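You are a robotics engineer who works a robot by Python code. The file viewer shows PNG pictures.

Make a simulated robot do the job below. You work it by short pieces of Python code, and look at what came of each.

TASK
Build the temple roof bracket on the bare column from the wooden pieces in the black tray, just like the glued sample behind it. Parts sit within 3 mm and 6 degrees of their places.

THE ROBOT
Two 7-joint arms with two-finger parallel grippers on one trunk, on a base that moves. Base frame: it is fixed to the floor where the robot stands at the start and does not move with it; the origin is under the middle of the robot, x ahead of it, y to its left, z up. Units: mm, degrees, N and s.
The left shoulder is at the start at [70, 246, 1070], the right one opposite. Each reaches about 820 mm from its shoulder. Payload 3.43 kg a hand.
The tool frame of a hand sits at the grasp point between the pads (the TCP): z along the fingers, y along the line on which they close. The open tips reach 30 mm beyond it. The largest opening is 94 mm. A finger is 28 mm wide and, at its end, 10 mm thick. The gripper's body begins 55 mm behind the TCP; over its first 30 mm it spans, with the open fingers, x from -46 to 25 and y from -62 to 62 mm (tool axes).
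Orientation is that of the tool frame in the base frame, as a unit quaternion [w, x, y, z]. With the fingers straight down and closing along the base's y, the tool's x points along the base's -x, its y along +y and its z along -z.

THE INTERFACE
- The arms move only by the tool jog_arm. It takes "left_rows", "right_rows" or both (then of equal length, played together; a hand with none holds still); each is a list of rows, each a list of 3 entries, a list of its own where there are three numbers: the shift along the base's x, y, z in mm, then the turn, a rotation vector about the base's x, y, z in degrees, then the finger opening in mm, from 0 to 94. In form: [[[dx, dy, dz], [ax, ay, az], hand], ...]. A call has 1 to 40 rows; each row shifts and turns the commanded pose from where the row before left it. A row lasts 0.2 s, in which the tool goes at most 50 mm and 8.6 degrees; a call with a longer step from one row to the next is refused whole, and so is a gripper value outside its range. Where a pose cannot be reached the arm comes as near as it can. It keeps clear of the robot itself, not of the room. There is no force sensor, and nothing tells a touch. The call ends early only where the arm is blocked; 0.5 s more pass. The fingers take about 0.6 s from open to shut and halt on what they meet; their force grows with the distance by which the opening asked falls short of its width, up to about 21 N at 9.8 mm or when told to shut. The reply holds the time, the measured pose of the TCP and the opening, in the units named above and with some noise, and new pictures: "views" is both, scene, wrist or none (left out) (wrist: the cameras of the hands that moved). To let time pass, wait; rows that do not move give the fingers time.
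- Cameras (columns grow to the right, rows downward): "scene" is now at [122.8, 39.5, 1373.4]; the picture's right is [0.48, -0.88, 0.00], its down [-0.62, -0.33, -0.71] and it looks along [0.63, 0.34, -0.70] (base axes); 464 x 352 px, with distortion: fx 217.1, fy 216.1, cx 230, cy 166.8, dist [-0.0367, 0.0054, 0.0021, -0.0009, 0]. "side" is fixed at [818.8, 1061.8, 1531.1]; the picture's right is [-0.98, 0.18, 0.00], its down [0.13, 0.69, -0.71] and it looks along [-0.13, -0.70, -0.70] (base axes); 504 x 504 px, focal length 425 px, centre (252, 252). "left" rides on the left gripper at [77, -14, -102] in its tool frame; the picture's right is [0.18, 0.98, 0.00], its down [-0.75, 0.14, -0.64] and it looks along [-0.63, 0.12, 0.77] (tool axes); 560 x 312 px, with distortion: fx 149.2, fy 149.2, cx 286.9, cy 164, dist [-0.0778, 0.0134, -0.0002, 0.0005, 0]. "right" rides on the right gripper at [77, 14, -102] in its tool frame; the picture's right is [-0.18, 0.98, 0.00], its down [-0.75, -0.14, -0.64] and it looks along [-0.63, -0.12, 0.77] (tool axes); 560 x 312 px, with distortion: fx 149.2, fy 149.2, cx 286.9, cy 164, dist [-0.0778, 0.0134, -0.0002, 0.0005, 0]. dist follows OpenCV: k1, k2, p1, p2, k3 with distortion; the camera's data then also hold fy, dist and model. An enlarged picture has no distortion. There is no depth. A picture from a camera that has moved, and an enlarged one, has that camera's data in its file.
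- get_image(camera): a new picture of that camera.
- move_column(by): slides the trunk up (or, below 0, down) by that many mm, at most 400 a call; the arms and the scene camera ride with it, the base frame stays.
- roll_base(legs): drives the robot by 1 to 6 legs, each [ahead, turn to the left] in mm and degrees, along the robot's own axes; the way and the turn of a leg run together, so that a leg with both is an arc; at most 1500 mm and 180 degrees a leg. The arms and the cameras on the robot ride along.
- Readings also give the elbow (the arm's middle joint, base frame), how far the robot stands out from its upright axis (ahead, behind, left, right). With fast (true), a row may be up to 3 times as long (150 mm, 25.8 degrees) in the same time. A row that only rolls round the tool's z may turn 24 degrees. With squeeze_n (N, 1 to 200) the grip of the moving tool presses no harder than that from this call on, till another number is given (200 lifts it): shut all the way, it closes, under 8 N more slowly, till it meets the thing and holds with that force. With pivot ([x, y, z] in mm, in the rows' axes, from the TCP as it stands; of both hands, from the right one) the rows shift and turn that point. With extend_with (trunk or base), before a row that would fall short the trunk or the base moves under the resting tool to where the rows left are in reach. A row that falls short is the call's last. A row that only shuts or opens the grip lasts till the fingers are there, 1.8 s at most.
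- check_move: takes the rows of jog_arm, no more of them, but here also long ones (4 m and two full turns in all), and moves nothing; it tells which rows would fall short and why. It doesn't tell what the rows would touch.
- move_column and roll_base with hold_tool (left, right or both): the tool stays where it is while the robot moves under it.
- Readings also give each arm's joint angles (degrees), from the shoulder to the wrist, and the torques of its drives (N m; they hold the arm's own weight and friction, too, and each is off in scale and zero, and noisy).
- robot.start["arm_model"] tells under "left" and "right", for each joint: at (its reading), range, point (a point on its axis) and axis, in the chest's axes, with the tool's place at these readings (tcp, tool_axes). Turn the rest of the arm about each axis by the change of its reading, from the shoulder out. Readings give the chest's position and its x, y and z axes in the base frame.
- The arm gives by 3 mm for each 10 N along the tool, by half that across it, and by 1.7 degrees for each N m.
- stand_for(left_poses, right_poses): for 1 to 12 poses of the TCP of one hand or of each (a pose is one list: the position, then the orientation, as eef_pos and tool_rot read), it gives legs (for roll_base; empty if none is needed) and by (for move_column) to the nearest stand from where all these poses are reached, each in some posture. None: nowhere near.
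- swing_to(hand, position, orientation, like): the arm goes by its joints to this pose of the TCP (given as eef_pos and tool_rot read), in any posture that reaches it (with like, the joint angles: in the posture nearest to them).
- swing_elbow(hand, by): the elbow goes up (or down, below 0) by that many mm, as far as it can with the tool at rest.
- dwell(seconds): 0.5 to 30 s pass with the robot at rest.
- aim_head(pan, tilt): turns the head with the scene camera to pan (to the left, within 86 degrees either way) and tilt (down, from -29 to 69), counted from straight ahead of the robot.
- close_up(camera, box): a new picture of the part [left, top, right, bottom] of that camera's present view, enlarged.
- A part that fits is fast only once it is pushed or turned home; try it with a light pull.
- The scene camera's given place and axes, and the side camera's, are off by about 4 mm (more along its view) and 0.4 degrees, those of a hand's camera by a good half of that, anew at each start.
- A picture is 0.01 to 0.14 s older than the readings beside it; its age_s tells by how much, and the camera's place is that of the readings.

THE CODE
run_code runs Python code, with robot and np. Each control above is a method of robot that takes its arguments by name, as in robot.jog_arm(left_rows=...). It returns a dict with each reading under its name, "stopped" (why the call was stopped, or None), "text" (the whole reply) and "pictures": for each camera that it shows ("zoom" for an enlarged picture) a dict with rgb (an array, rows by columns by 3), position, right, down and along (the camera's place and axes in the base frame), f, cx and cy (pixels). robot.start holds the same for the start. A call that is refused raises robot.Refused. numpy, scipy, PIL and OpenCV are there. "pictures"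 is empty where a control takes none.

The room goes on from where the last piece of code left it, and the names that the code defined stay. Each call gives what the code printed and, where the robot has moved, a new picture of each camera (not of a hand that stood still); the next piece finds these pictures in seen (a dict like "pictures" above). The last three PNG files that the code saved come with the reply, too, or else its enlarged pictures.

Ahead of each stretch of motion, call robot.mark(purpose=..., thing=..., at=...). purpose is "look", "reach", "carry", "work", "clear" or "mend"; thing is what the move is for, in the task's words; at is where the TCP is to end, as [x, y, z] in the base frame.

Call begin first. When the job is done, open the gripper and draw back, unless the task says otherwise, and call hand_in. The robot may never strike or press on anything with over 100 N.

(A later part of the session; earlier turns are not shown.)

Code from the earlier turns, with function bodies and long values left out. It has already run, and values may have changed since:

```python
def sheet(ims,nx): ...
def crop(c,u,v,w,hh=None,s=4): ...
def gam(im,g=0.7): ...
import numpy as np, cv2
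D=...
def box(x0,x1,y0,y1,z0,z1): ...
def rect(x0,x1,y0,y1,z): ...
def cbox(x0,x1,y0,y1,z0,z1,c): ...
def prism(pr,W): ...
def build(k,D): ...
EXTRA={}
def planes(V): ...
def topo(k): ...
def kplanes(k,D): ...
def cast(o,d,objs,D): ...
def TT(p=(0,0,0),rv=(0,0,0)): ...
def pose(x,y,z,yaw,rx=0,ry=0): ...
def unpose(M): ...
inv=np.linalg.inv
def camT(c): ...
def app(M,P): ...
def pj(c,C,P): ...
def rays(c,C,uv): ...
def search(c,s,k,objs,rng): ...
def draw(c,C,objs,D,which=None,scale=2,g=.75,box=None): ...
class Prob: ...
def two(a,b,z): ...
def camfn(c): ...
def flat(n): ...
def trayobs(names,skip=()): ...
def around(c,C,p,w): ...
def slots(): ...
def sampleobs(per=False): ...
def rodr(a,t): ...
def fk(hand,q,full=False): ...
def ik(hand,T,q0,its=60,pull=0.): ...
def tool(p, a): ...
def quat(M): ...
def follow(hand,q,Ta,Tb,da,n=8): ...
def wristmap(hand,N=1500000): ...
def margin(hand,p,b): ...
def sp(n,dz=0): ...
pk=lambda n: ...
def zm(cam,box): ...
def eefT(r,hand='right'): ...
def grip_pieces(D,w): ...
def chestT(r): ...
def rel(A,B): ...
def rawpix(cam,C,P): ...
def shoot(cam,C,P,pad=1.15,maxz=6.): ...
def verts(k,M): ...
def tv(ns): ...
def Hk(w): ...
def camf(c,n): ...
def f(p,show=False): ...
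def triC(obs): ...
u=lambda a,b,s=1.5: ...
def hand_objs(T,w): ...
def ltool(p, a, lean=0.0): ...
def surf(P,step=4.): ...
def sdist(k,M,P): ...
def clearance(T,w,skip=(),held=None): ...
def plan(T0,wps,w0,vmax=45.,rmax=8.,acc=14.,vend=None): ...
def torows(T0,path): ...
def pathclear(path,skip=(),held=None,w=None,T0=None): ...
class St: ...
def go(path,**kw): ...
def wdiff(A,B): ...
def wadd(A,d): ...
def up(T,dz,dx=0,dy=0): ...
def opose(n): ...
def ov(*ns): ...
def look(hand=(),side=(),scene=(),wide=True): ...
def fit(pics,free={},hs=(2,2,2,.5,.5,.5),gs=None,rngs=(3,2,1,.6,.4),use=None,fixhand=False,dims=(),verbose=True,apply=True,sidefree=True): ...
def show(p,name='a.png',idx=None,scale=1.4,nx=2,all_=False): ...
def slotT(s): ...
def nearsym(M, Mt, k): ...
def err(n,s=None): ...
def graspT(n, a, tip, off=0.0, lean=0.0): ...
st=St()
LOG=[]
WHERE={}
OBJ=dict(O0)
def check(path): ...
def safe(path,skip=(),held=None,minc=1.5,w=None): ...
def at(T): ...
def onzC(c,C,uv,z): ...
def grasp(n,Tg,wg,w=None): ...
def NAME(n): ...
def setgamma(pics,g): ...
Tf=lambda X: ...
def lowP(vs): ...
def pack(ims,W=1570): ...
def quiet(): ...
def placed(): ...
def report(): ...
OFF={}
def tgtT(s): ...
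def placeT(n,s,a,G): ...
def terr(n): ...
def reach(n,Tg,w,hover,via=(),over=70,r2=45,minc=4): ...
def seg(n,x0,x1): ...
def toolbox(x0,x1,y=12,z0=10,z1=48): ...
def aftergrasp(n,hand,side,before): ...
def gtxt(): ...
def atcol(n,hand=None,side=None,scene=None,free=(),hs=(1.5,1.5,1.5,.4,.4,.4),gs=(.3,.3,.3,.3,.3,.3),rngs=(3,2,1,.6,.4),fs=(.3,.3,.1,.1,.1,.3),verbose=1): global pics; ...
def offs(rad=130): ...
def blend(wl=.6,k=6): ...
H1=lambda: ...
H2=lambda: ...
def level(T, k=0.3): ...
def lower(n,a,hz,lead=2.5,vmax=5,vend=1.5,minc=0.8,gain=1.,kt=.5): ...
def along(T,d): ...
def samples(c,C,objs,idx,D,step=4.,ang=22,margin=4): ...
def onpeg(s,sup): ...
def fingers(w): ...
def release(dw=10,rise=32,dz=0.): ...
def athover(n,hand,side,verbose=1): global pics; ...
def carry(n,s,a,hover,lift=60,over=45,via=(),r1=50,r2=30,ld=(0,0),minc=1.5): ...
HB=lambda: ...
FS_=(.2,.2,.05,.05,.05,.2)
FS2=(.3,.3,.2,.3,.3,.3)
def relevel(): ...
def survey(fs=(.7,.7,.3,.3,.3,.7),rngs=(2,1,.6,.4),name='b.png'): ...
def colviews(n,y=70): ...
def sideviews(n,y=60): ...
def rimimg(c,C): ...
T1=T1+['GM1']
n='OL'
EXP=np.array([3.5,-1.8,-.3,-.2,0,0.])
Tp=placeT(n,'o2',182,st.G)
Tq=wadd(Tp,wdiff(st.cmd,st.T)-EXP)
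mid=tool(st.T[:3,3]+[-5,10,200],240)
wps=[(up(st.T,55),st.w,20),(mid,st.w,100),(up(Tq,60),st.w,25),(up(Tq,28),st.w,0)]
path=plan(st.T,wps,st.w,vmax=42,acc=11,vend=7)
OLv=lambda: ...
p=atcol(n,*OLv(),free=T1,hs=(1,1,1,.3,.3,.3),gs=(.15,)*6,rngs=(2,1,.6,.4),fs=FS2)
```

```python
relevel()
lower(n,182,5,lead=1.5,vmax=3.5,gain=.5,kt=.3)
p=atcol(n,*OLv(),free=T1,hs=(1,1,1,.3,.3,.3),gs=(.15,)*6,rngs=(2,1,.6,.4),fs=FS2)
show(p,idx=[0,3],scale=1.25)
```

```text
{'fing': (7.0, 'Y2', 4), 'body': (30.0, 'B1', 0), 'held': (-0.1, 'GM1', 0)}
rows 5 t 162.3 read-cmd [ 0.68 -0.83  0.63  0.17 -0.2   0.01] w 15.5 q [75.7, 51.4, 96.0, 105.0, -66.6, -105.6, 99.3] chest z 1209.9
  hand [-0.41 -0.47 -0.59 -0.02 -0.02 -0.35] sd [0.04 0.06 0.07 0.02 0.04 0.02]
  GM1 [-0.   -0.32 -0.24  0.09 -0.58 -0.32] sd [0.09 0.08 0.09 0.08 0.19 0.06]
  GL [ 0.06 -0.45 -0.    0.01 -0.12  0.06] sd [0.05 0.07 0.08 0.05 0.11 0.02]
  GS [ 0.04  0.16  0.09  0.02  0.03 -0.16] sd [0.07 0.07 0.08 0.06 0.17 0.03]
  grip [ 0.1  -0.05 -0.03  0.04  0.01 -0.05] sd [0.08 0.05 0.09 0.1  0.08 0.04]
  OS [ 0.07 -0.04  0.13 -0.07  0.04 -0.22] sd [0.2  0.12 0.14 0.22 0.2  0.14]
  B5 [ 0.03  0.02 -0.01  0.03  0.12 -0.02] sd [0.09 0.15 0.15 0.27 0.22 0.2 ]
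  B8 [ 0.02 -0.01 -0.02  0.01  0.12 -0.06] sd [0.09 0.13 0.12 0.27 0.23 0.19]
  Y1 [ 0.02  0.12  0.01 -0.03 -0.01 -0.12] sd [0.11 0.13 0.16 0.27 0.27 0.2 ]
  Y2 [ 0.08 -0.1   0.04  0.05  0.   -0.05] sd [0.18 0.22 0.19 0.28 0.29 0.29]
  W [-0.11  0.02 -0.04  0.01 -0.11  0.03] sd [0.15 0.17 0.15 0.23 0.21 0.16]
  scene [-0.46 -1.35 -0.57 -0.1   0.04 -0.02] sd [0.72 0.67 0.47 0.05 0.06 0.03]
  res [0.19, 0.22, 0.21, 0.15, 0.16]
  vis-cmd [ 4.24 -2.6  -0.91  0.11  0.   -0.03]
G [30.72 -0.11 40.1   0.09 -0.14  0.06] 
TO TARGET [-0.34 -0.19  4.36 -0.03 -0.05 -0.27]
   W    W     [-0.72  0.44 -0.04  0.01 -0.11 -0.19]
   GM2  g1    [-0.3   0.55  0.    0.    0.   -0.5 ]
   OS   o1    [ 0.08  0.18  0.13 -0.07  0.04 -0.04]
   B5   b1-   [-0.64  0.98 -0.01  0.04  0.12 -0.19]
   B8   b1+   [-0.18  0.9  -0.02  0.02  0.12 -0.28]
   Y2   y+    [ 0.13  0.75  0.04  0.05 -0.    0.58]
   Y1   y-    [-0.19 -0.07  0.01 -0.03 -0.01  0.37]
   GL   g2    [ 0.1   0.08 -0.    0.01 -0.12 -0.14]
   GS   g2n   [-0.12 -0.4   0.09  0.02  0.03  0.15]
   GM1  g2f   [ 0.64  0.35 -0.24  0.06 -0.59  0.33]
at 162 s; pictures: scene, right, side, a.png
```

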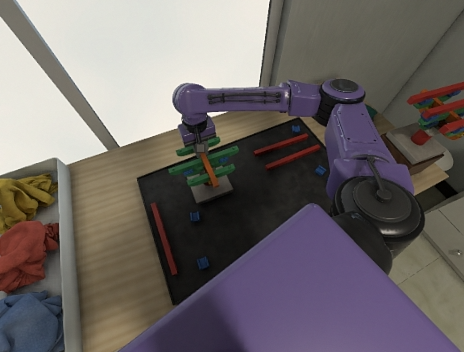

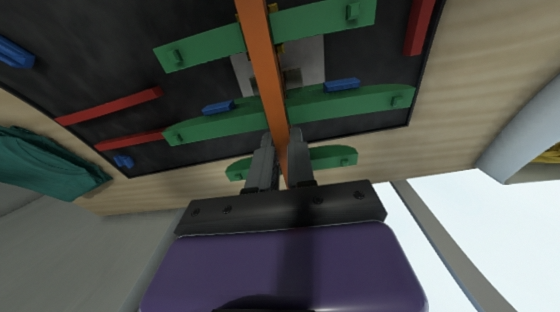

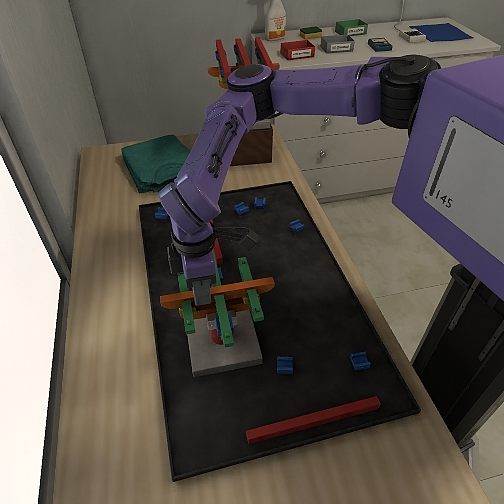

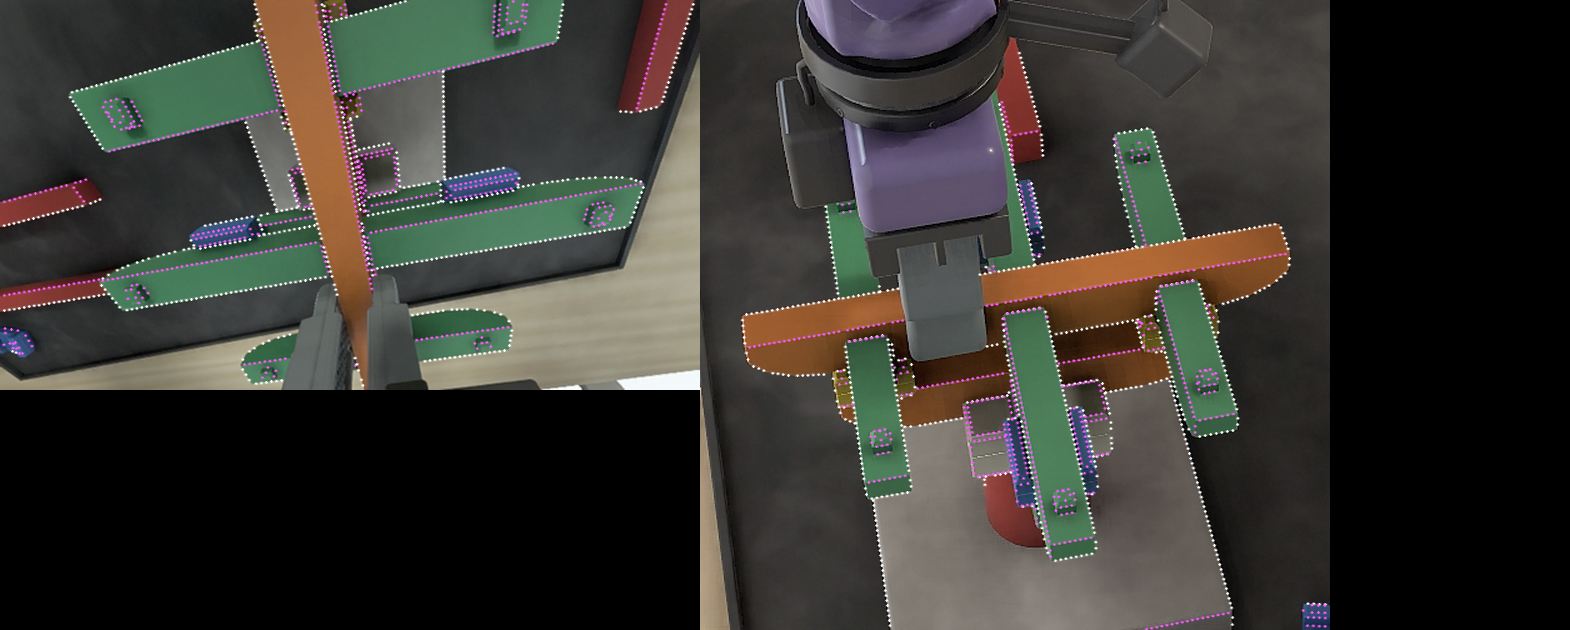

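```python
relevel()
OFF['o2']=(0,.05,0,.33)
lower(n,182,-0.1,lead=1,vmax=3,gain=.5,kt=.2)
p=atcol(n,*OLv(),free=T1,hs=(1,1,1,.3,.3,.3),gs=(.15,)*6,rngs=(2,1,.6,.4),fs=FS2)
show(p,idx=[0,3],scale=1.25)
```

```text
{'fing': (2.8, 'Y2', 3), 'body': (30.0, 'B1', 0), 'held': (-0.3, 'GM1', 0)}
rows 4 t 163.3 read-cmd [-0.45 -1.35  2.7   0.16 -0.1   0.01] w 15.5 q [75.3, 51.3, 95.8, 104.8, -67.2, -105.0, 98.9] chest z 1209.9
  hand [ 0.   -0.12  0.55 -0.02  0.03  0.02] sd [0.04 0.06 0.07 0.02 0.04 0.02]
  GM1 [-0.22 -0.02 -0.16  0.08 -0.58 -0.  ] sd [0.09 0.08 0.09 0.08 0.19 0.06]
  GL [-0.03 -0.05 -0.03  0.01 -0.15  0.01] sd [0.05 0.06 0.08 0.05 0.11 0.02]
  GS [-0.02 -0.    0.09  0.02  0.   -0.02] sd [0.07 0.06 0.08 0.06 0.17 0.03]
  grip [-0.02  0.01  0.02  0.04 -0.01  0.01] sd [0.09 0.05 0.09 0.1  0.08 0.04]
  OS [ 0.02 -0.04  0.07 -0.1   0.07 -0.05] sd [0.2  0.12 0.14 0.22 0.21 0.15]
  B5 [-0.03  0.02 -0.02  0.03  0.13  0.02] sd [0.09 0.15 0.15 0.27 0.22 0.19]
  B8 [-0.04 -0.01 -0.02  0.02  0.11 -0.05] sd [0.09 0.13 0.12 0.26 0.23 0.19]
  Y1 [-0.04  0.    0.01  0.02 -0.03 -0.13] sd [0.11 0.13 0.16 0.28 0.27 0.2 ]
  Y2 [ 0.02 -0.04  0.02  0.02 -0.01 -0.03] sd [0.18 0.21 0.19 0.28 0.28 0.28]
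  W [ 0.08 -0.03 -0.08  0.    0.01 -0.07] sd [0.15 0.16 0.14 0.21 0.21 0.16]
  scene [-0.44 -0.83 -0.62 -0.06  0.04 -0.04] sd [0.72 0.67 0.47 0.05 0.06 0.03]
  res [0.19, 0.22, 0.19, 0.15, 0.16]
  vis-cmd [ 4.25 -2.72 -0.36  0.09  0.03 -0.01]
G [30.74 -0.1  40.08  0.05 -0.15  0.05] 
TO TARGET [-0.16 -0.15  0.49  0.   -0.02  0.02]
   W    W     [-0.64  0.41 -0.08  0.    0.   -0.26]
   GM2  g1    [-0.3   0.55  0.    0.    0.   -0.5 ]
   OS   o1    [ 0.1   0.14  0.07 -0.09  0.07 -0.09]
   B5   b1-   [-0.66  1.   -0.02  0.03  0.13 -0.17]
   B8   b1+   [-0.22  0.9  -0.02  0.03  0.11 -0.32]
   Y2   y+    [ 0.14  0.71  0.02  0.02 -0.01  0.55]
   Y1   y-    [-0.23 -0.06  0.01  0.01 -0.03  0.24]
   GL   g2    [ 0.07  0.03 -0.03  0.01 -0.15 -0.13]
   GS   g2n   [-0.14 -0.4   0.09  0.02  0.    0.14]
   GM1  g2f   [ 0.42  0.35 -0.16  0.05 -0.59  0.32]
at 163 s; pictures: scene, right, side, a.png
```

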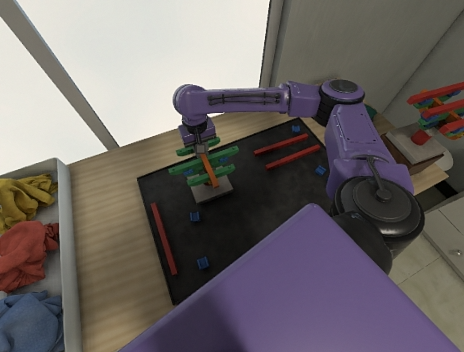

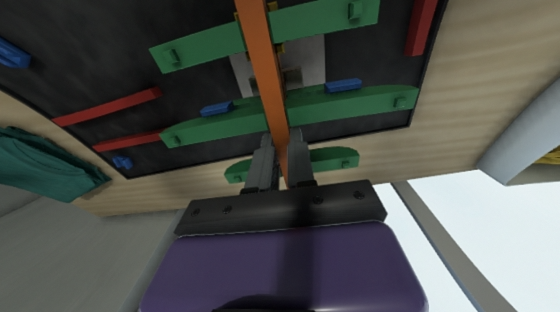

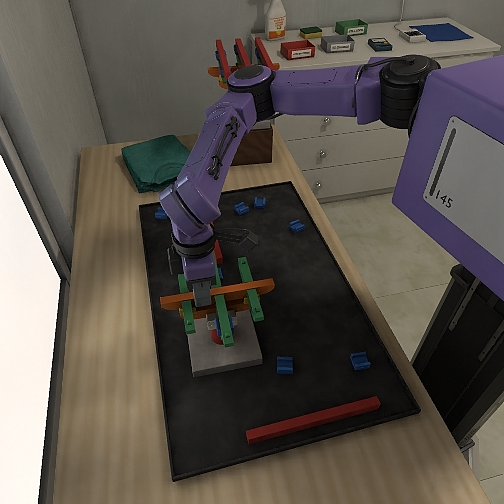

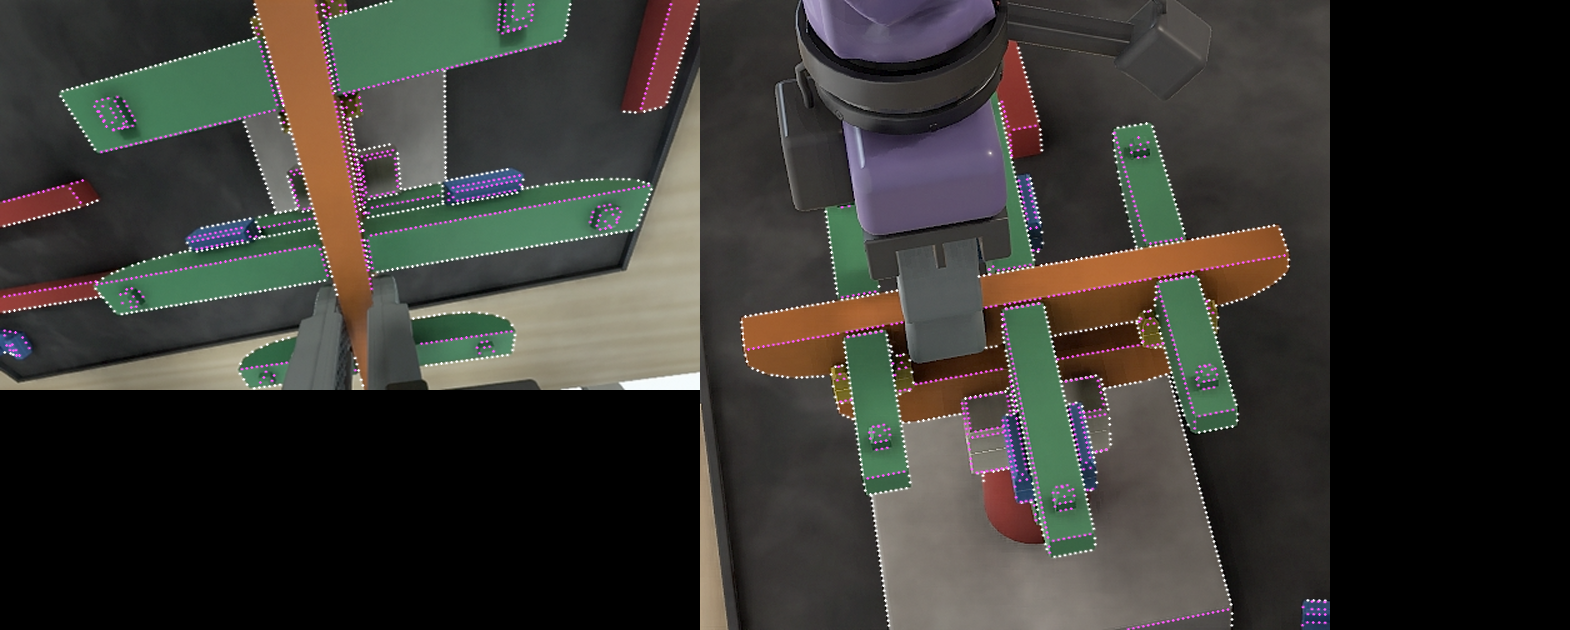

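```python
relevel()
release(10,30,dz=.5)
relevel()
T1=T1+['OL']
p=atcol(n,[toolbox(-50,25,60,45,100),toolbox(20,110,40,45,95)],[ov(n,'Y1','Y2')],[ov(n,'GS','GM1')],free=T1,fs=(.4,.4,.3,.3,.3,.4))
show(p,idx=[0,3],scale=1.25)
relevel()
for m in ['B6','B1','B7','B2','B4','B3','R1','R2','R3']: print(m,unpose(OBJ[m][1]).round(1))
n='B6'
for lean in (0,10,15):
    Tg=graspT(n,167,7,0,lean);print(lean,at(Tg),clearance(Tg,42),clearance(up(Tg,23),42),clearance(up(Tg,70),42),clearance(up(Tg,130),42))
```

```text
{'fing': (2.8, 'Y2', 0), 'body': (30.0, 'B1', 0)}
rows 7 t 165.2 read-cmd [ 0.95 -1.55  1.6   0.28 -0.21  0.01] w 26.3 q [79.6, 52.1, 95.9, 105.9, -61.9, -108.7, 101.0] chest z 1206.7
  hand [ 0.26 -0.98 -0.11  0.06 -0.1  -0.06] sd [0.05 0.07 0.08 0.03 0.03 0.02]
  GM1 [-0.16 -0.07 -0.21  0.08 -0.31 -0.05] sd [0.08 0.08 0.1  0.08 0.18 0.05]
  GL [-0.03 -0.01  0.01 -0.02 -0.12 -0.04] sd [0.05 0.07 0.1  0.05 0.11 0.02]
  GS [-0.02 -0.03  0.06  0.02  0.    0.01] sd [0.07 0.07 0.1  0.07 0.17 0.03]
  OL [ 0.03 -0.08 -0.2  -0.09  0.01 -0.05] sd [0.09 0.08 0.1  0.14 0.07 0.04]
  OS [ 0.06  0.06  0.15 -0.1  -0.07  0.14] sd [0.22 0.13 0.16 0.23 0.2  0.12]
  B5 [ 0.02 -0.07 -0.04  0.02  0.15  0.  ] sd [0.09 0.17 0.18 0.28 0.22 0.23]
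  B8 [ 0.03  0.03 -0.02 -0.    0.09  0.01] sd [0.1  0.15 0.15 0.27 0.24 0.22]
  Y1 [ 0.   -0.1  -0.04  0.01 -0.01 -0.09] sd [0.11 0.14 0.21 0.28 0.28 0.22]
  Y2 [-0.05 -0.1  -0.06  0.02 -0.02 -0.03] sd [0.17 0.19 0.22 0.28 0.28 0.34]
  W [-0.47  0.01 -0.04  0.04 -0.22  0.07] sd [0.16 0.18 0.18 0.23 0.23 0.16]
  scene [-0.38 -1.5  -0.93 -0.11  0.05 -0.  ] sd [0.7  0.66 0.46 0.05 0.06 0.03]
  res [0.2, 0.23, 0.21, 0.18, 0.17]
  vis-cmd [ 4.51 -3.71 -0.47  0.15 -0.08 -0.07]
   W    W     [-1.11  0.43 -0.04  0.03 -0.22 -0.19]
   GM2  g1    [-0.3   0.55  0.    0.    0.   -0.5 ]
   OS   o1    [ 0.16  0.2   0.15 -0.1  -0.07  0.06]
   B5   b1-   [-0.65  0.93 -0.04  0.03  0.15 -0.16]
   B8   b1+   [-0.19  0.93 -0.02 -0.    0.09 -0.31]
   Y2   y+    [ 0.09  0.61 -0.06  0.02 -0.02  0.51]
   Y1   y-    [-0.23 -0.16 -0.04  0.01 -0.01  0.15]
   GL   g2    [ 0.04  0.02  0.01 -0.02 -0.12 -0.16]
   GS   g2n   [-0.16 -0.43  0.06  0.02  0.    0.15]
   GM1  g2f   [ 0.26  0.28 -0.21  0.07 -0.31  0.27]
   OL   o2    [-0.13 -0.18 -0.2  -0.09  0.01  0.3 ]
B6 [674.2 637.3 763.3 167.4   0.    0. ]
B1 [897.3 115.1 763.3 158.1   0.    0. ]
B7 [523.9 655.7 763.3 179.1   0.    0. ]
B2 [ 677.   135.2  763.3 -155.1    0.     0. ]
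B4 [ 543.3  236.9  763.3 -158.4    0.     0. ]
B3 [621.2 118.3 763.3  74.1   0.    0. ]
R1 [844.9 215.2 763.3  91.1   0.    0. ]
R2 [771.4 200.3 763.3  93.4   0.    0. ]
R3 [ 647.4  752.9  763.3 -175.6    0.     0. ]
0 [674.2, 637.3, 800.3] {'fing': (6.0, 'B6'), 'body': (2.0, 'GS')} {'fing': (11.0, 'B6'), 'body': (-0.7, 'GS')} {'fing': (30.0, 'B1'), 'body': (3.0, 'GS')} {'fing': (30.0, 'B1'), 'body': (30.0, 'B1')}
10 [669.1, 638.5, 799.9] {'fing': (4.6, 'tray'), 'body': (19.1, 'GS')} {'fing': (9.2, 'B6'), 'body': (15.9, 'GS')} {'fing': (30.0, 'B1'), 'body': (12.8, 'GS')} {'fing': (30.0, 'B1'), 'body': (30.0, 'B1')}
15 [666.6, 639.0, 799.3] {'fing': (3.4, 'tray'), 'body': (27.8, 'GS')} {'fing': (8.4, 'B6'), 'body': (23.1, 'GS')} {'fing': (30.0, 'B1'), 'body': (20.4, 'GS')} {'fing': (30.0, 'B1'), 'body': (30.0, 'B1')}
at 165 s; pictures: scene, right, side, a.png
```

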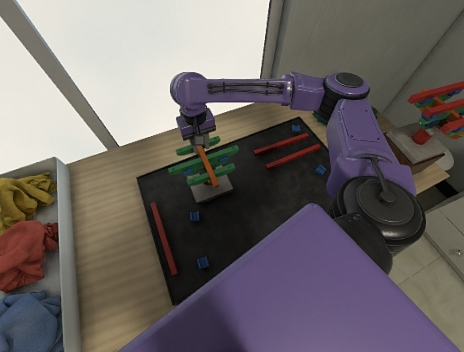

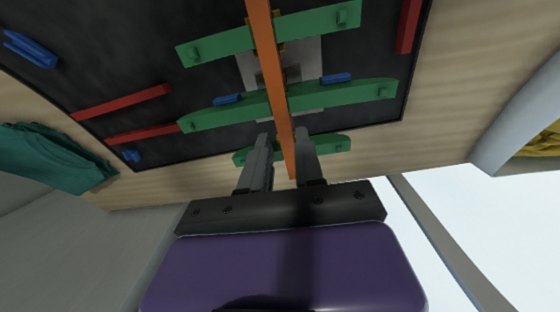

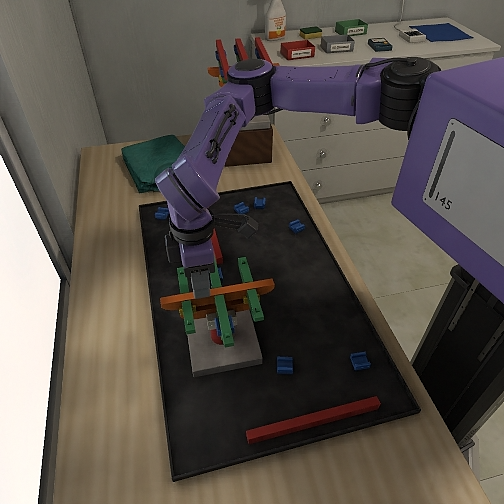

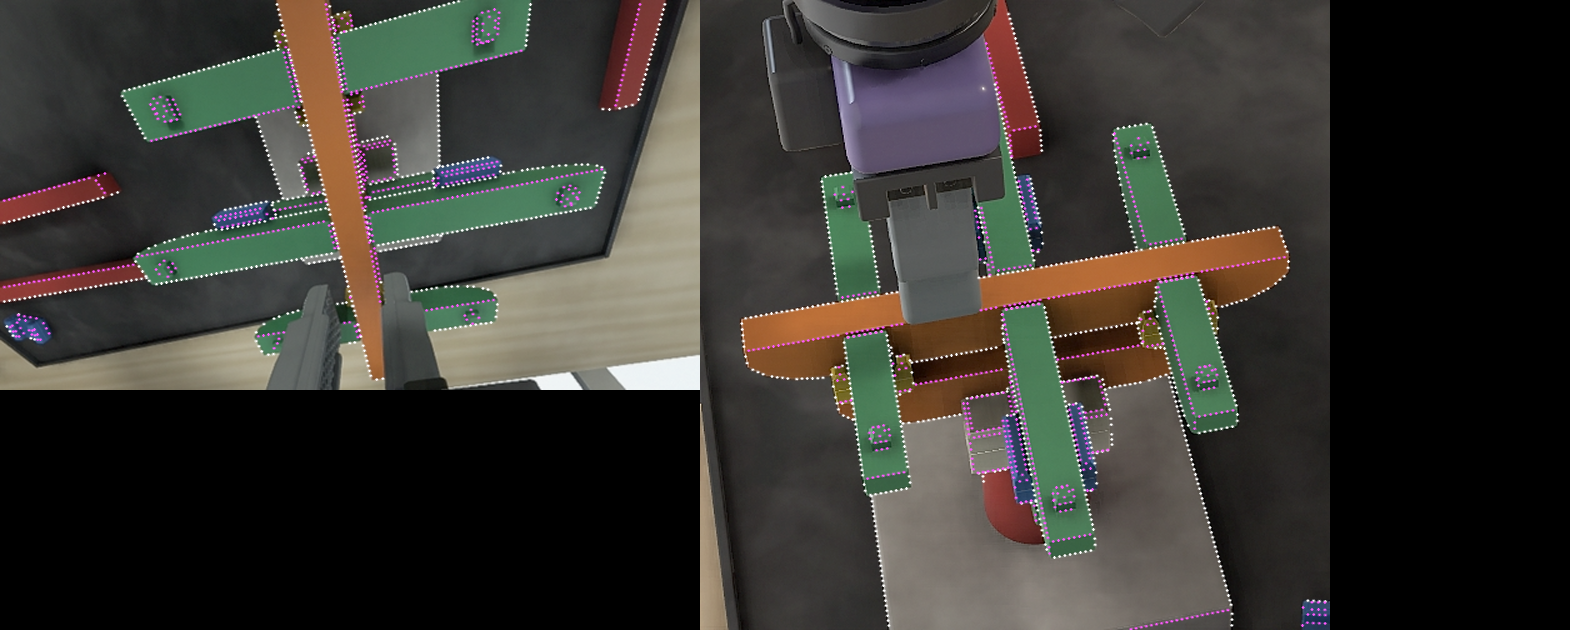

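```python
Cm=OBJ['C'][1]
OBJ['W']=('W',Cm@pose(-.4,.38,80,unpose(inv(Cm)@OBJ['W'][1])[3]))
T2=['OS','B5','B8','Y2','Y1','GL','GS','GM1','OL']
print([ (b.min(0),b.max(0)) for b in EXTRA['Hb'](D)+EXTRA['Hc'](D)])
Tg=graspT(n,167,7,0,15)
wps=[(up(st.T,25,-25,12),42,25),(up(Tg,195,-22,14),42,70),(up(Tg,70,-10,4),42,40),(up(Tg,22),42,0)]
path=plan(st.T,wps,st.w,vmax=45,acc=14,vend=9)
print(len(path),check(path))
for M,w in path: print(at(M),clearance(M,w))
G_=inv(Tg)@OBJ[n][1]
Tp=placeT(n,'b2c+',272,G_);print(at(Tp),Tp[:3,2].round(2),clearance(Tp,30,skip=(n,)),clearance(Tp,42,skip=(n,)))
print(check([(Tp,30)]))
```

```text
[(array([ -24.,  -49., -108.]), array([ 24.,  49., -55.])), (array([ -46.,  -16., -108.]), array([-24.,  16., -62.])), (array([ -38.,  -38., -230.]), array([  38.,   38., -108.])), (array([  72.,    0., -128.]), array([102.,  30., -98.]))]
13 every row is in reach
[814.4, 554.1, 979.7] {'fing': (20.3, 'GM1'), 'body': (30.0, 'B1')}
[801.4, 560.5, 991.1] {'fing': (30.0, 'B1'), 'body': (30.0, 'B1')}
[778.1, 573.4, 999.3] {'fing': (30.0, 'B1'), 'body': (30.0, 'B1')}
[743.4, 594.0, 998.2] {'fing': (30.0, 'B1'), 'body': (30.0, 'B1')}
[707.8, 615.3, 996.8] {'fing': (30.0, 'B1'), 'body': (30.0, 'B1')}
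[673.0, 635.9, 989.0] {'fing': (30.0, 'B1'), 'body': (30.0, 'B1')}
[651.7, 648.0, 959.0] {'fing': (30.0, 'B1'), 'body': (30.0, 'B1')}
[651.9, 646.9, 918.2] {'fing': (30.0, 'B1'), 'body': (30.0, 'B1')}
[655.7, 644.2, 883.5] {'fing': (30.0, 'B1'), 'body': (30.0, 'B1')}
[659.7, 642.0, 856.6] {'fing': (30.0, 'B1'), 'body': (27.1, 'GS')}
[663.3, 640.4, 837.3] {'fing': (19.3, 'B6'), 'body': (23.6, 'GS')}
[665.7, 639.4, 825.6] {'fing': (10.6, 'B6'), 'body': (23.3, 'GS')}
[666.6, 639.0, 821.3] {'fing': (7.7, 'B6'), 'body': (23.4, 'GS')}
[784.8, 643.9, 965.3] [-0.01  0.26 -0.97] {'fing': (6.7, 'GL'), 'body': (30.0, 'B1')} {'fing': (12.6, 'GL'), 'body': (30.0, 'B1')}
every row is in reach
at 165 s; pictures: scene, side
```

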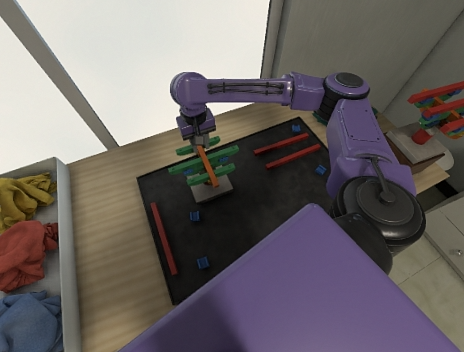

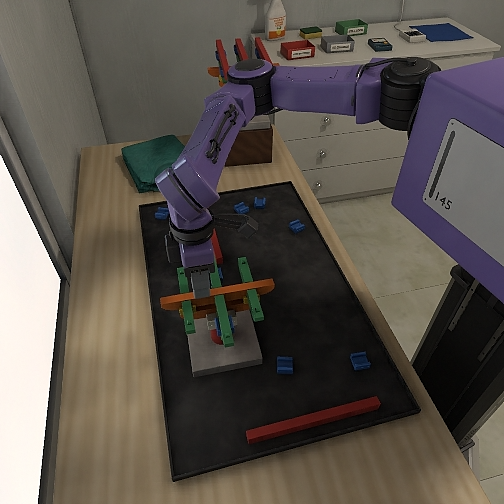

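```python
safe(path,minc=5)
robot.mark(purpose='reach',thing=NAME(n),at=at(Tg))
go(path)
p=athover(n,[ov(n),np.r_[ov(n),toolbox(-30,30,35,20,45)]],[np.r_[ov(n),ov('GS')]],verbose=2)
print(unpose(OBJ[n][1]))
show(p,scale=1.3)
```

```text
13 {'fing': (7.7, 'B6', 12), 'body': (23.3, 'GS', 11)} every row is in reach
rows 13 t 168.2 read-cmd [-0.27  0.36  0.51 -0.3  -0.22  0.02] w 42.2 q [69.7, 31.9, 72.5, 117.8, -102.0, -99.5, 153.3] chest z 1209.2
  hand [-0.3   1.46 -0.85 -0.09  0.19  0.1 ] sd [0.24 0.16 0.12 0.1  0.12 0.08]
  B6 [ 0.27  0.02  0.   -0.   -0.    0.32] sd [0.21 0.12 0.02 0.02 0.02 0.13]
  v 0 right R3:140/0.15 B6:82/0.42 P:21/0.70
  v 1 right B6:395/0.56
  v 2 right B6:228/0.52 P:37/0.87
  v 3 side GL:247/0.17 GS:197/0.27 GM2:13/1.52 OL:181/0.33 OS:50/0.19 R2:24/0.23 B5:65/0.36 B6:52/0.35 B8:94/0.24 Y1:21/0.38 W:96/0.29 P:109/0.14
  vis-cmd [ 4.21 -2.25 -1.32  0.05  0.08  0.07]
[674.43  637.355 763.344 167.694  -0.      0.   ]
at 168 s; pictures: scene, right, side, a.png
```

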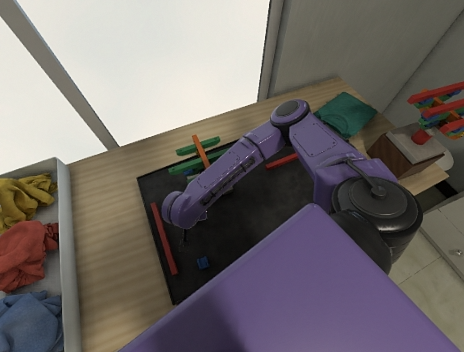

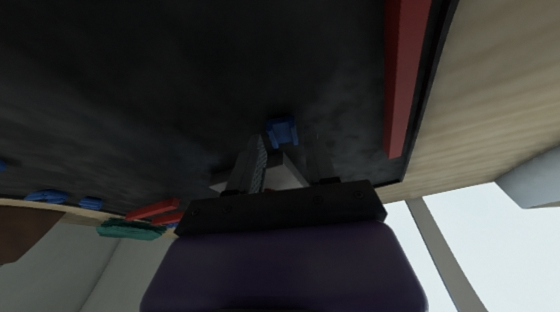

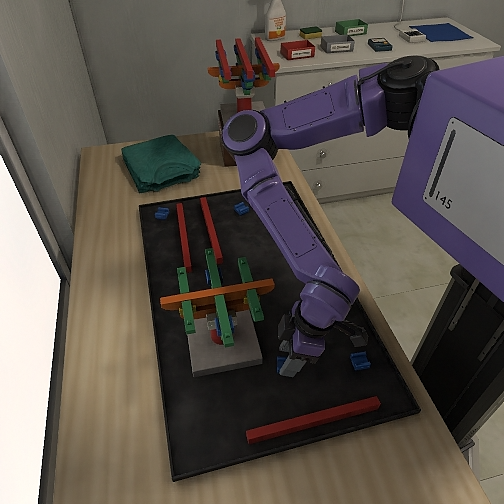

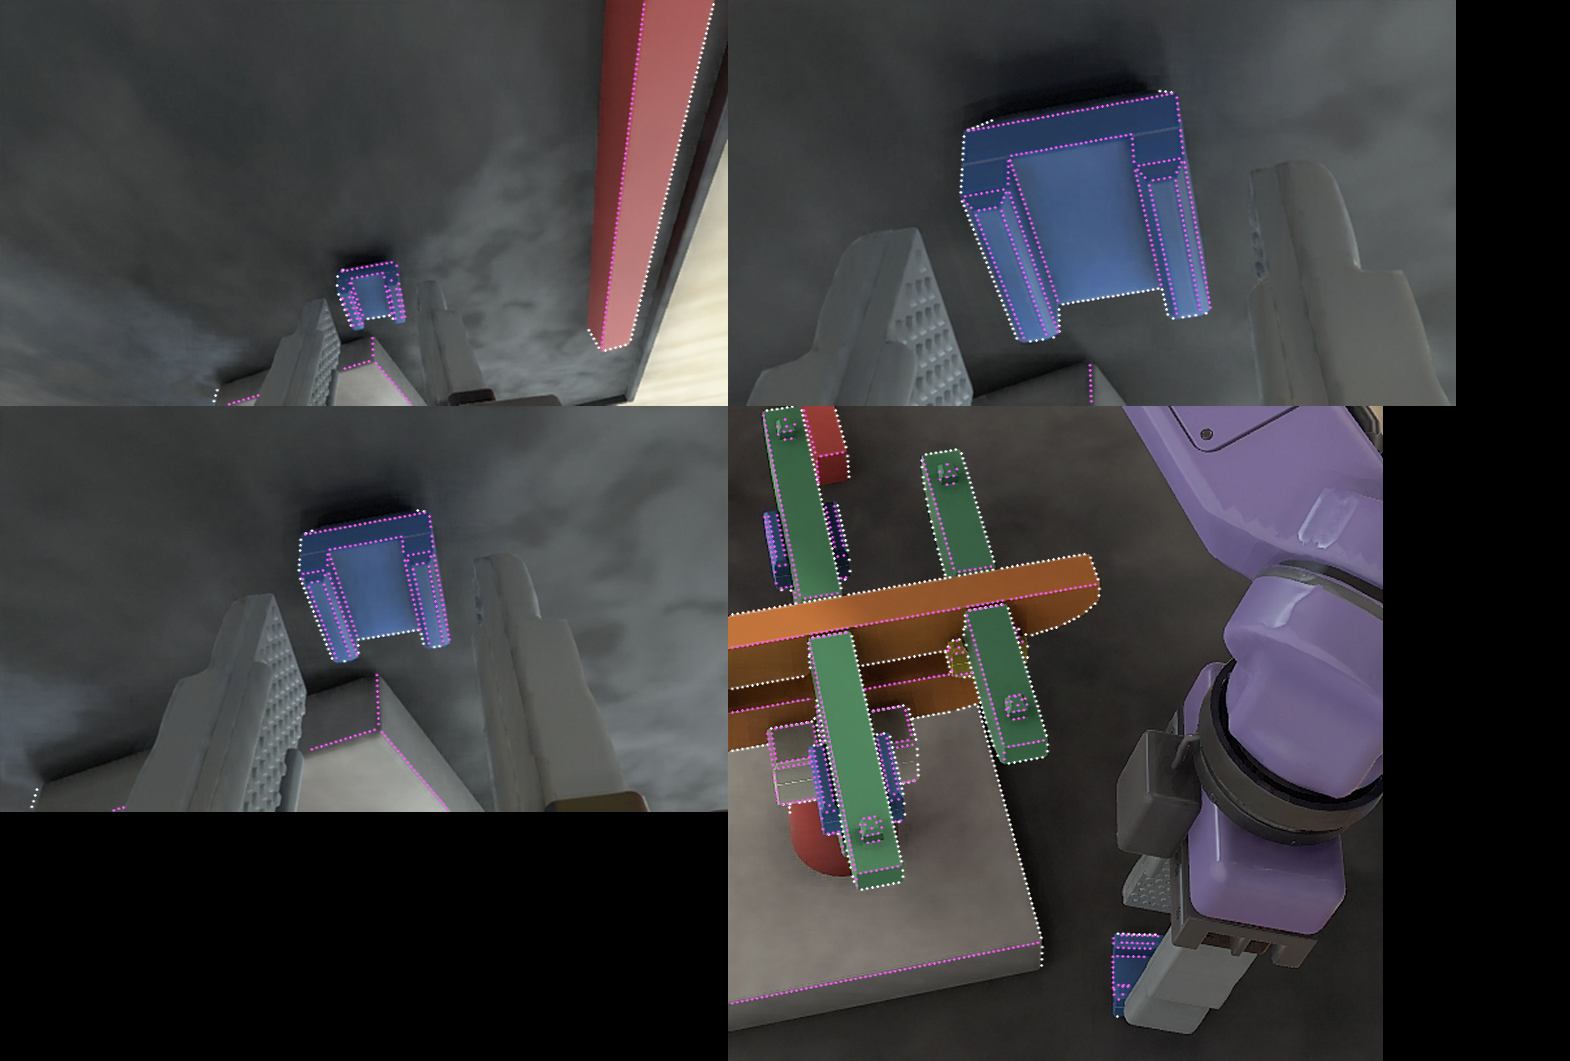

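```python
Tg=graspT(n,167,7,0,15);before=OBJ[n][1].copy()
grasp(n,Tg,24.5)
p=aftergrasp(n,[ov(n),np.r_[ov(n),toolbox(-30,30,35,20,45)]],[np.r_[ov(n),ov('GS')]],before)
show(p,idx=[1,3],scale=1.3)
relevel()
onpeg('b2c+','GL')
Tp=placeT(n,'b2c+',272,st.G)
mid=wadd(st.T,np.array([-15,12,200,0,0,45.]))
wps=[(up(st.T,50,-6,3),st.w,20),(mid,st.w,90),(up(Tp,45),st.w,28),(up(Tp,9.5),st.w,0)]
path=plan(st.T,wps,st.w,vmax=42,acc=11,vend=7)
print(len(path),check(path))
for M,w in path: print(at(M),round(np.degrees(np.arctan2(M[1,0],M[0,0]))%360),clearance(M,30,held=(n,st.G)))
```

```text
5 {'fing': (3.4, 'tray', 4), 'body': (24.2, 'GS', 0)} every row is in reach
rows 6 t 170.0 read-cmd [ 1.27 -2.06  1.76 -0.41 -0.14 -0.19] w 29.8 q [67.0, 31.8, 72.0, 115.2, -105.7, -97.1, 151.6] chest z 1209.7
  hand [ 1.46 -0.37  0.85 -0.25  0.24 -0.22] sd [0.29 0.25 0.27 0.23 0.18 0.1 ]
  grip [ 1.27  0.06 -0.2  -0.18 -0.03  0.15] sd [0.19 0.08 0.16 0.2  0.16 0.12]
  res [0.19, 0.35, 0.47, 0.26]
  vis-cmd [ 5.67 -2.62 -0.48 -0.2   0.32 -0.15]
G [ 3.09 -0.06 36.63 -0.2  15.03 -0.12] moved [ 0.04 -0.34  0.62 -0.07  0.23 -0.07]
target b2c+ [ 0.32  0.02  0.   -0.16]
20 every row is in reach
[667.6, 639.0, 806.4] 168 {'fing': (10.3, 'tray'), 'body': (25.5, 'GS'), 'held': (6.8, 'tray')}
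[665.5, 640.0, 823.4] 168 {'fing': (27.4, 'tray'), 'body': (23.8, 'GS'), 'held': (23.8, 'tray')}
[662.5, 641.7, 851.3] 168 {'fing': (30.0, 'B1'), 'body': (24.1, 'GS'), 'held': (30.0, 'B1')}
[661.0, 643.0, 872.3] 174 {'fing': (30.0, 'B1'), 'body': (26.6, 'GS'), 'held': (30.0, 'B1')}
[659.4, 644.6, 898.9] 182 {'fing': (30.0, 'B1'), 'body': (30.0, 'B1'), 'held': (30.0, 'B1')}
[657.8, 646.2, 925.5] 190 {'fing': (30.0, 'B1'), 'body': (30.0, 'B1'), 'held': (30.0, 'B1')}
[658.5, 647.5, 949.8] 198 {'fing': (30.0, 'B1'), 'body': (30.0, 'B1'), 'held': (30.0, 'B1')}
[663.5, 648.4, 969.8] 206 {'fing': (23.0, 'GS'), 'body': (30.0, 'B1'), 'held': (26.8, 'GS')}
[672.5, 648.9, 984.7] 214 {'fing': (26.1, 'GS'), 'body': (30.0, 'B1'), 'held': (30.0, 'B1')}
[682.5, 648.9, 993.8] 222 {'fing': (30.0, 'B1'), 'body': (30.0, 'B1'), 'held': (28.3, 'GS')}
[695.1, 648.7, 1000.3] 230 {'fing': (30.0, 'B1'), 'body': (30.0, 'B1'), 'held': (30.0, 'B1')}
[710.2, 648.2, 1004.3] 238 {'fing': (30.0, 'B1'), 'body': (30.0, 'B1'), 'held': (30.0, 'B1')}
[727.6, 647.5, 1006.0] 246 {'fing': (30.0, 'B1'), 'body': (30.0, 'B1'), 'held': (30.0, 'B1')}
[745.3, 646.8, 1007.4] 254 {'fing': (30.0, 'B1'), 'body': (30.0, 'B1'), 'held': (30.0, 'B1')}
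[761.1, 646.1, 1008.5] 261 {'fing': (30.0, 'B1'), 'body': (30.0, 'B1'), 'held': (30.0, 'B1')}
[769.0, 645.8, 1007.6] 267 {'fing': (30.0, 'B1'), 'body': (30.0, 'B1'), 'held': (30.0, 'B1')}
[775.1, 645.6, 1005.1] 272 {'fing': (30.0, 'B1'), 'body': (30.0, 'B1'), 'held': (30.0, 'B1')}
[784.2, 645.2, 990.2] 272 {'fing': (24.5, 'GL'), 'body': (30.0, 'B1'), 'held': (18.8, 'GL')}
[784.8, 645.1, 979.2] 272 {'fing': (17.1, 'GL'), 'body': (30.0, 'B1'), 'held': (7.7, 'GL')}
[784.8, 645.1, 975.0] 272 {'fing': (13.0, 'GL'), 'body': (30.0, 'B1'), 'held': (3.6, 'GL')}
at 170 s; pictures: scene, right, side, a.png
```

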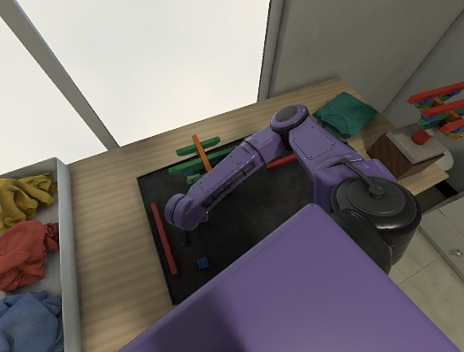

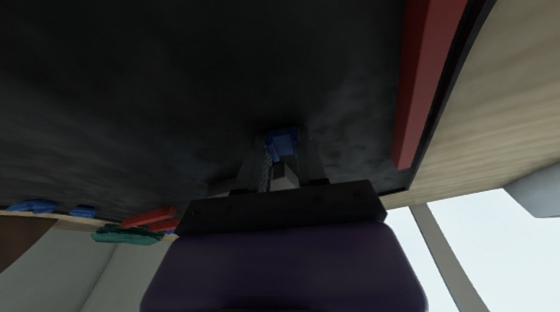

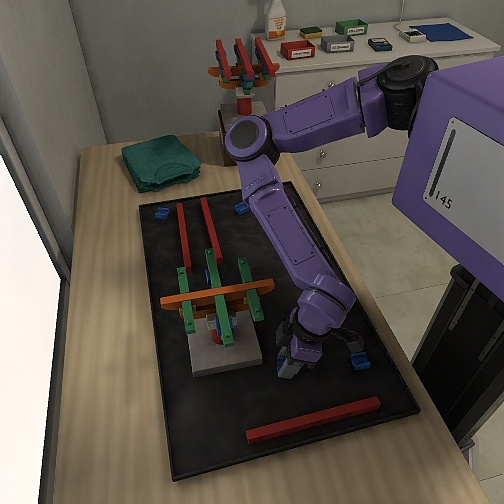

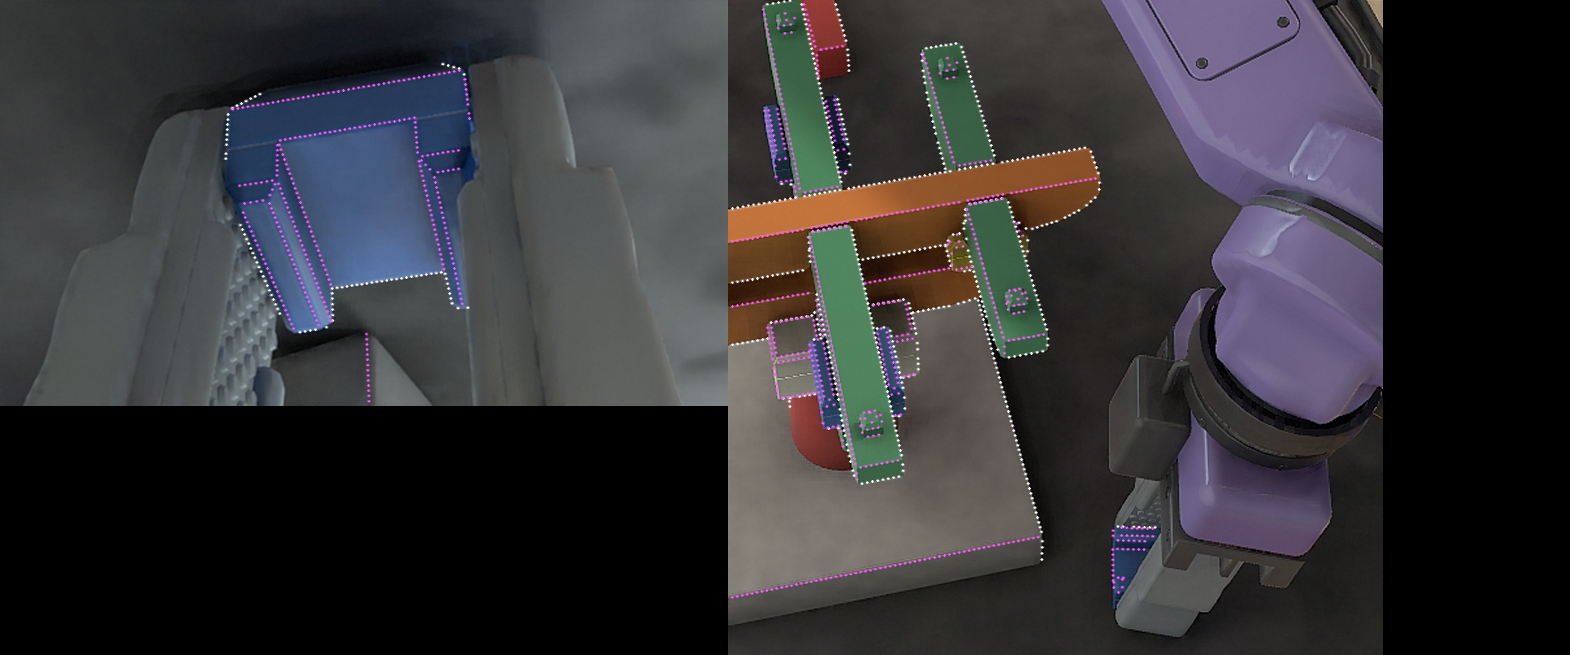

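```python
EXP=np.array([4.2,-2.0,-.4,0,0,0.]);WHERE[n]='b2c+'
Tq=wadd(Tp,wdiff(st.cmd,st.T)-EXP)
wps=[(up(st.T,50,-8,4),st.w,20),(mid,st.w,90),(up(Tq,45),st.w,28),(up(Tq,9.5),st.w,0)]
path=plan(st.T,wps,st.w,vmax=42,acc=11,vend=7)
safe(path,held=(n,st.G),w=st.wr,minc=2.5)
robot.mark(purpose='carry',thing=NAME(n),at=at(Tp))
go(path);st.T=wadd(st.cmd,EXP)
def BV(n):
    c=opose(n)[:3,3];B=ov(n)
    Q=np.r_[B,B+[0,0,-35]]
    Ql=np.r_[Q,c+[[-45,-45,-20],[45,45,-20],[45,-45,-20],[-45,45,-20]]]
    return ([B,np.r_[Q,toolbox(-40,50,35,30,60)]],[Ql,np.r_[B,ov('OL','GS','GM1')]],[Ql])
relevel()
p=atcol(n,*BV(n),free=['GL','GS','GM1','OL'],hs=(2.5,2.5,2.5,.5,.5,.5),rngs=(4,3,2,1,.6,.4),fs=FS_)
show(p,scale=1.2)
```

```text
20 {'fing': (10.3, 'tray', 0), 'body': (24.6, 'GS', 1), 'held': (3.5, 'GL', 19)} every row is in reach
rows 20 t 174.4 read-cmd [-0.34 -0.15  2.48 -0.06 -0.06  0.02] w 29.8 q [72.7, 45.6, 102.2, 108.1, -68.6, -94.4, 12.2] chest z 1209.1
  hand [ 0.4   0.23  1.05  0.01 -0.01  0.02] sd [0.04 0.05 0.06 0.02 0.03 0.02]
  GM1 [-0.18  0.05 -0.02 -0.01 -0.02  0.01] sd [0.04 0.05 0.04 0.04 0.05 0.04]
  GL [0.04 0.06 0.   0.02 0.01 0.09] sd [0.05 0.07 0.05 0.04 0.05 0.04]
  GS [-0.01  0.07  0.01  0.    0.02 -0.  ] sd [0.07 0.06 0.04 0.04 0.05 0.07]
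  OL [ 0.01  0.1  -0.02 -0.   -0.    0.03] sd [0.09 0.04 0.04 0.05 0.04 0.03]
  grip [-0.23  0.08 -0.28 -0.16 -0.24 -0.25] sd [0.05 0.05 0.05 0.14 0.1  0.09]
  scene [-0.48 -0.66 -0.9  -0.05  0.04  0.  ] sd [0.73 0.69 0.56 0.06 0.06 0.04]
  res [0.24, 0.32, 0.23, 0.24, 0.19, 0.23]
  vis-cmd [ 4.6  -1.77  0.65  0.01 -0.01  0.02]
G [ 2.94 -0.14 36.96 -0.33 15.27  0.15] 
TO TARGET [ 0.12  0.51 10.28 -0.15  0.75 -0.23]
   W    W     [-0.4   0.38  0.    0.    0.   -0.19]
   GM2  g1    [-0.3   0.55  0.    0.    0.   -0.5 ]
   OS   o1    [0.16 0.2  0.   0.   0.   0.06]
   B5   b1-   [-0.65  0.93  0.    0.    0.   -0.16]
   B8   b1+   [-0.19  0.93  0.    0.    0.   -0.31]
   Y2   y+    [0.09 0.61 0.   0.   0.   0.51]
   Y1   y-    [-0.23 -0.16  0.    0.    0.    0.15]
   GL   g2    [ 0.08  0.08  0.    0.02  0.01 -0.07]
   GS   g2n   [-0.17 -0.36  0.01  0.    0.02  0.14]
   GM1  g2f   [ 0.09  0.34 -0.02 -0.02 -0.02  0.28]
   OL   o2    [-0.12 -0.08 -0.02 -0.   -0.    0.33]
at 174 s; pictures: scene, right, side, a.png
```

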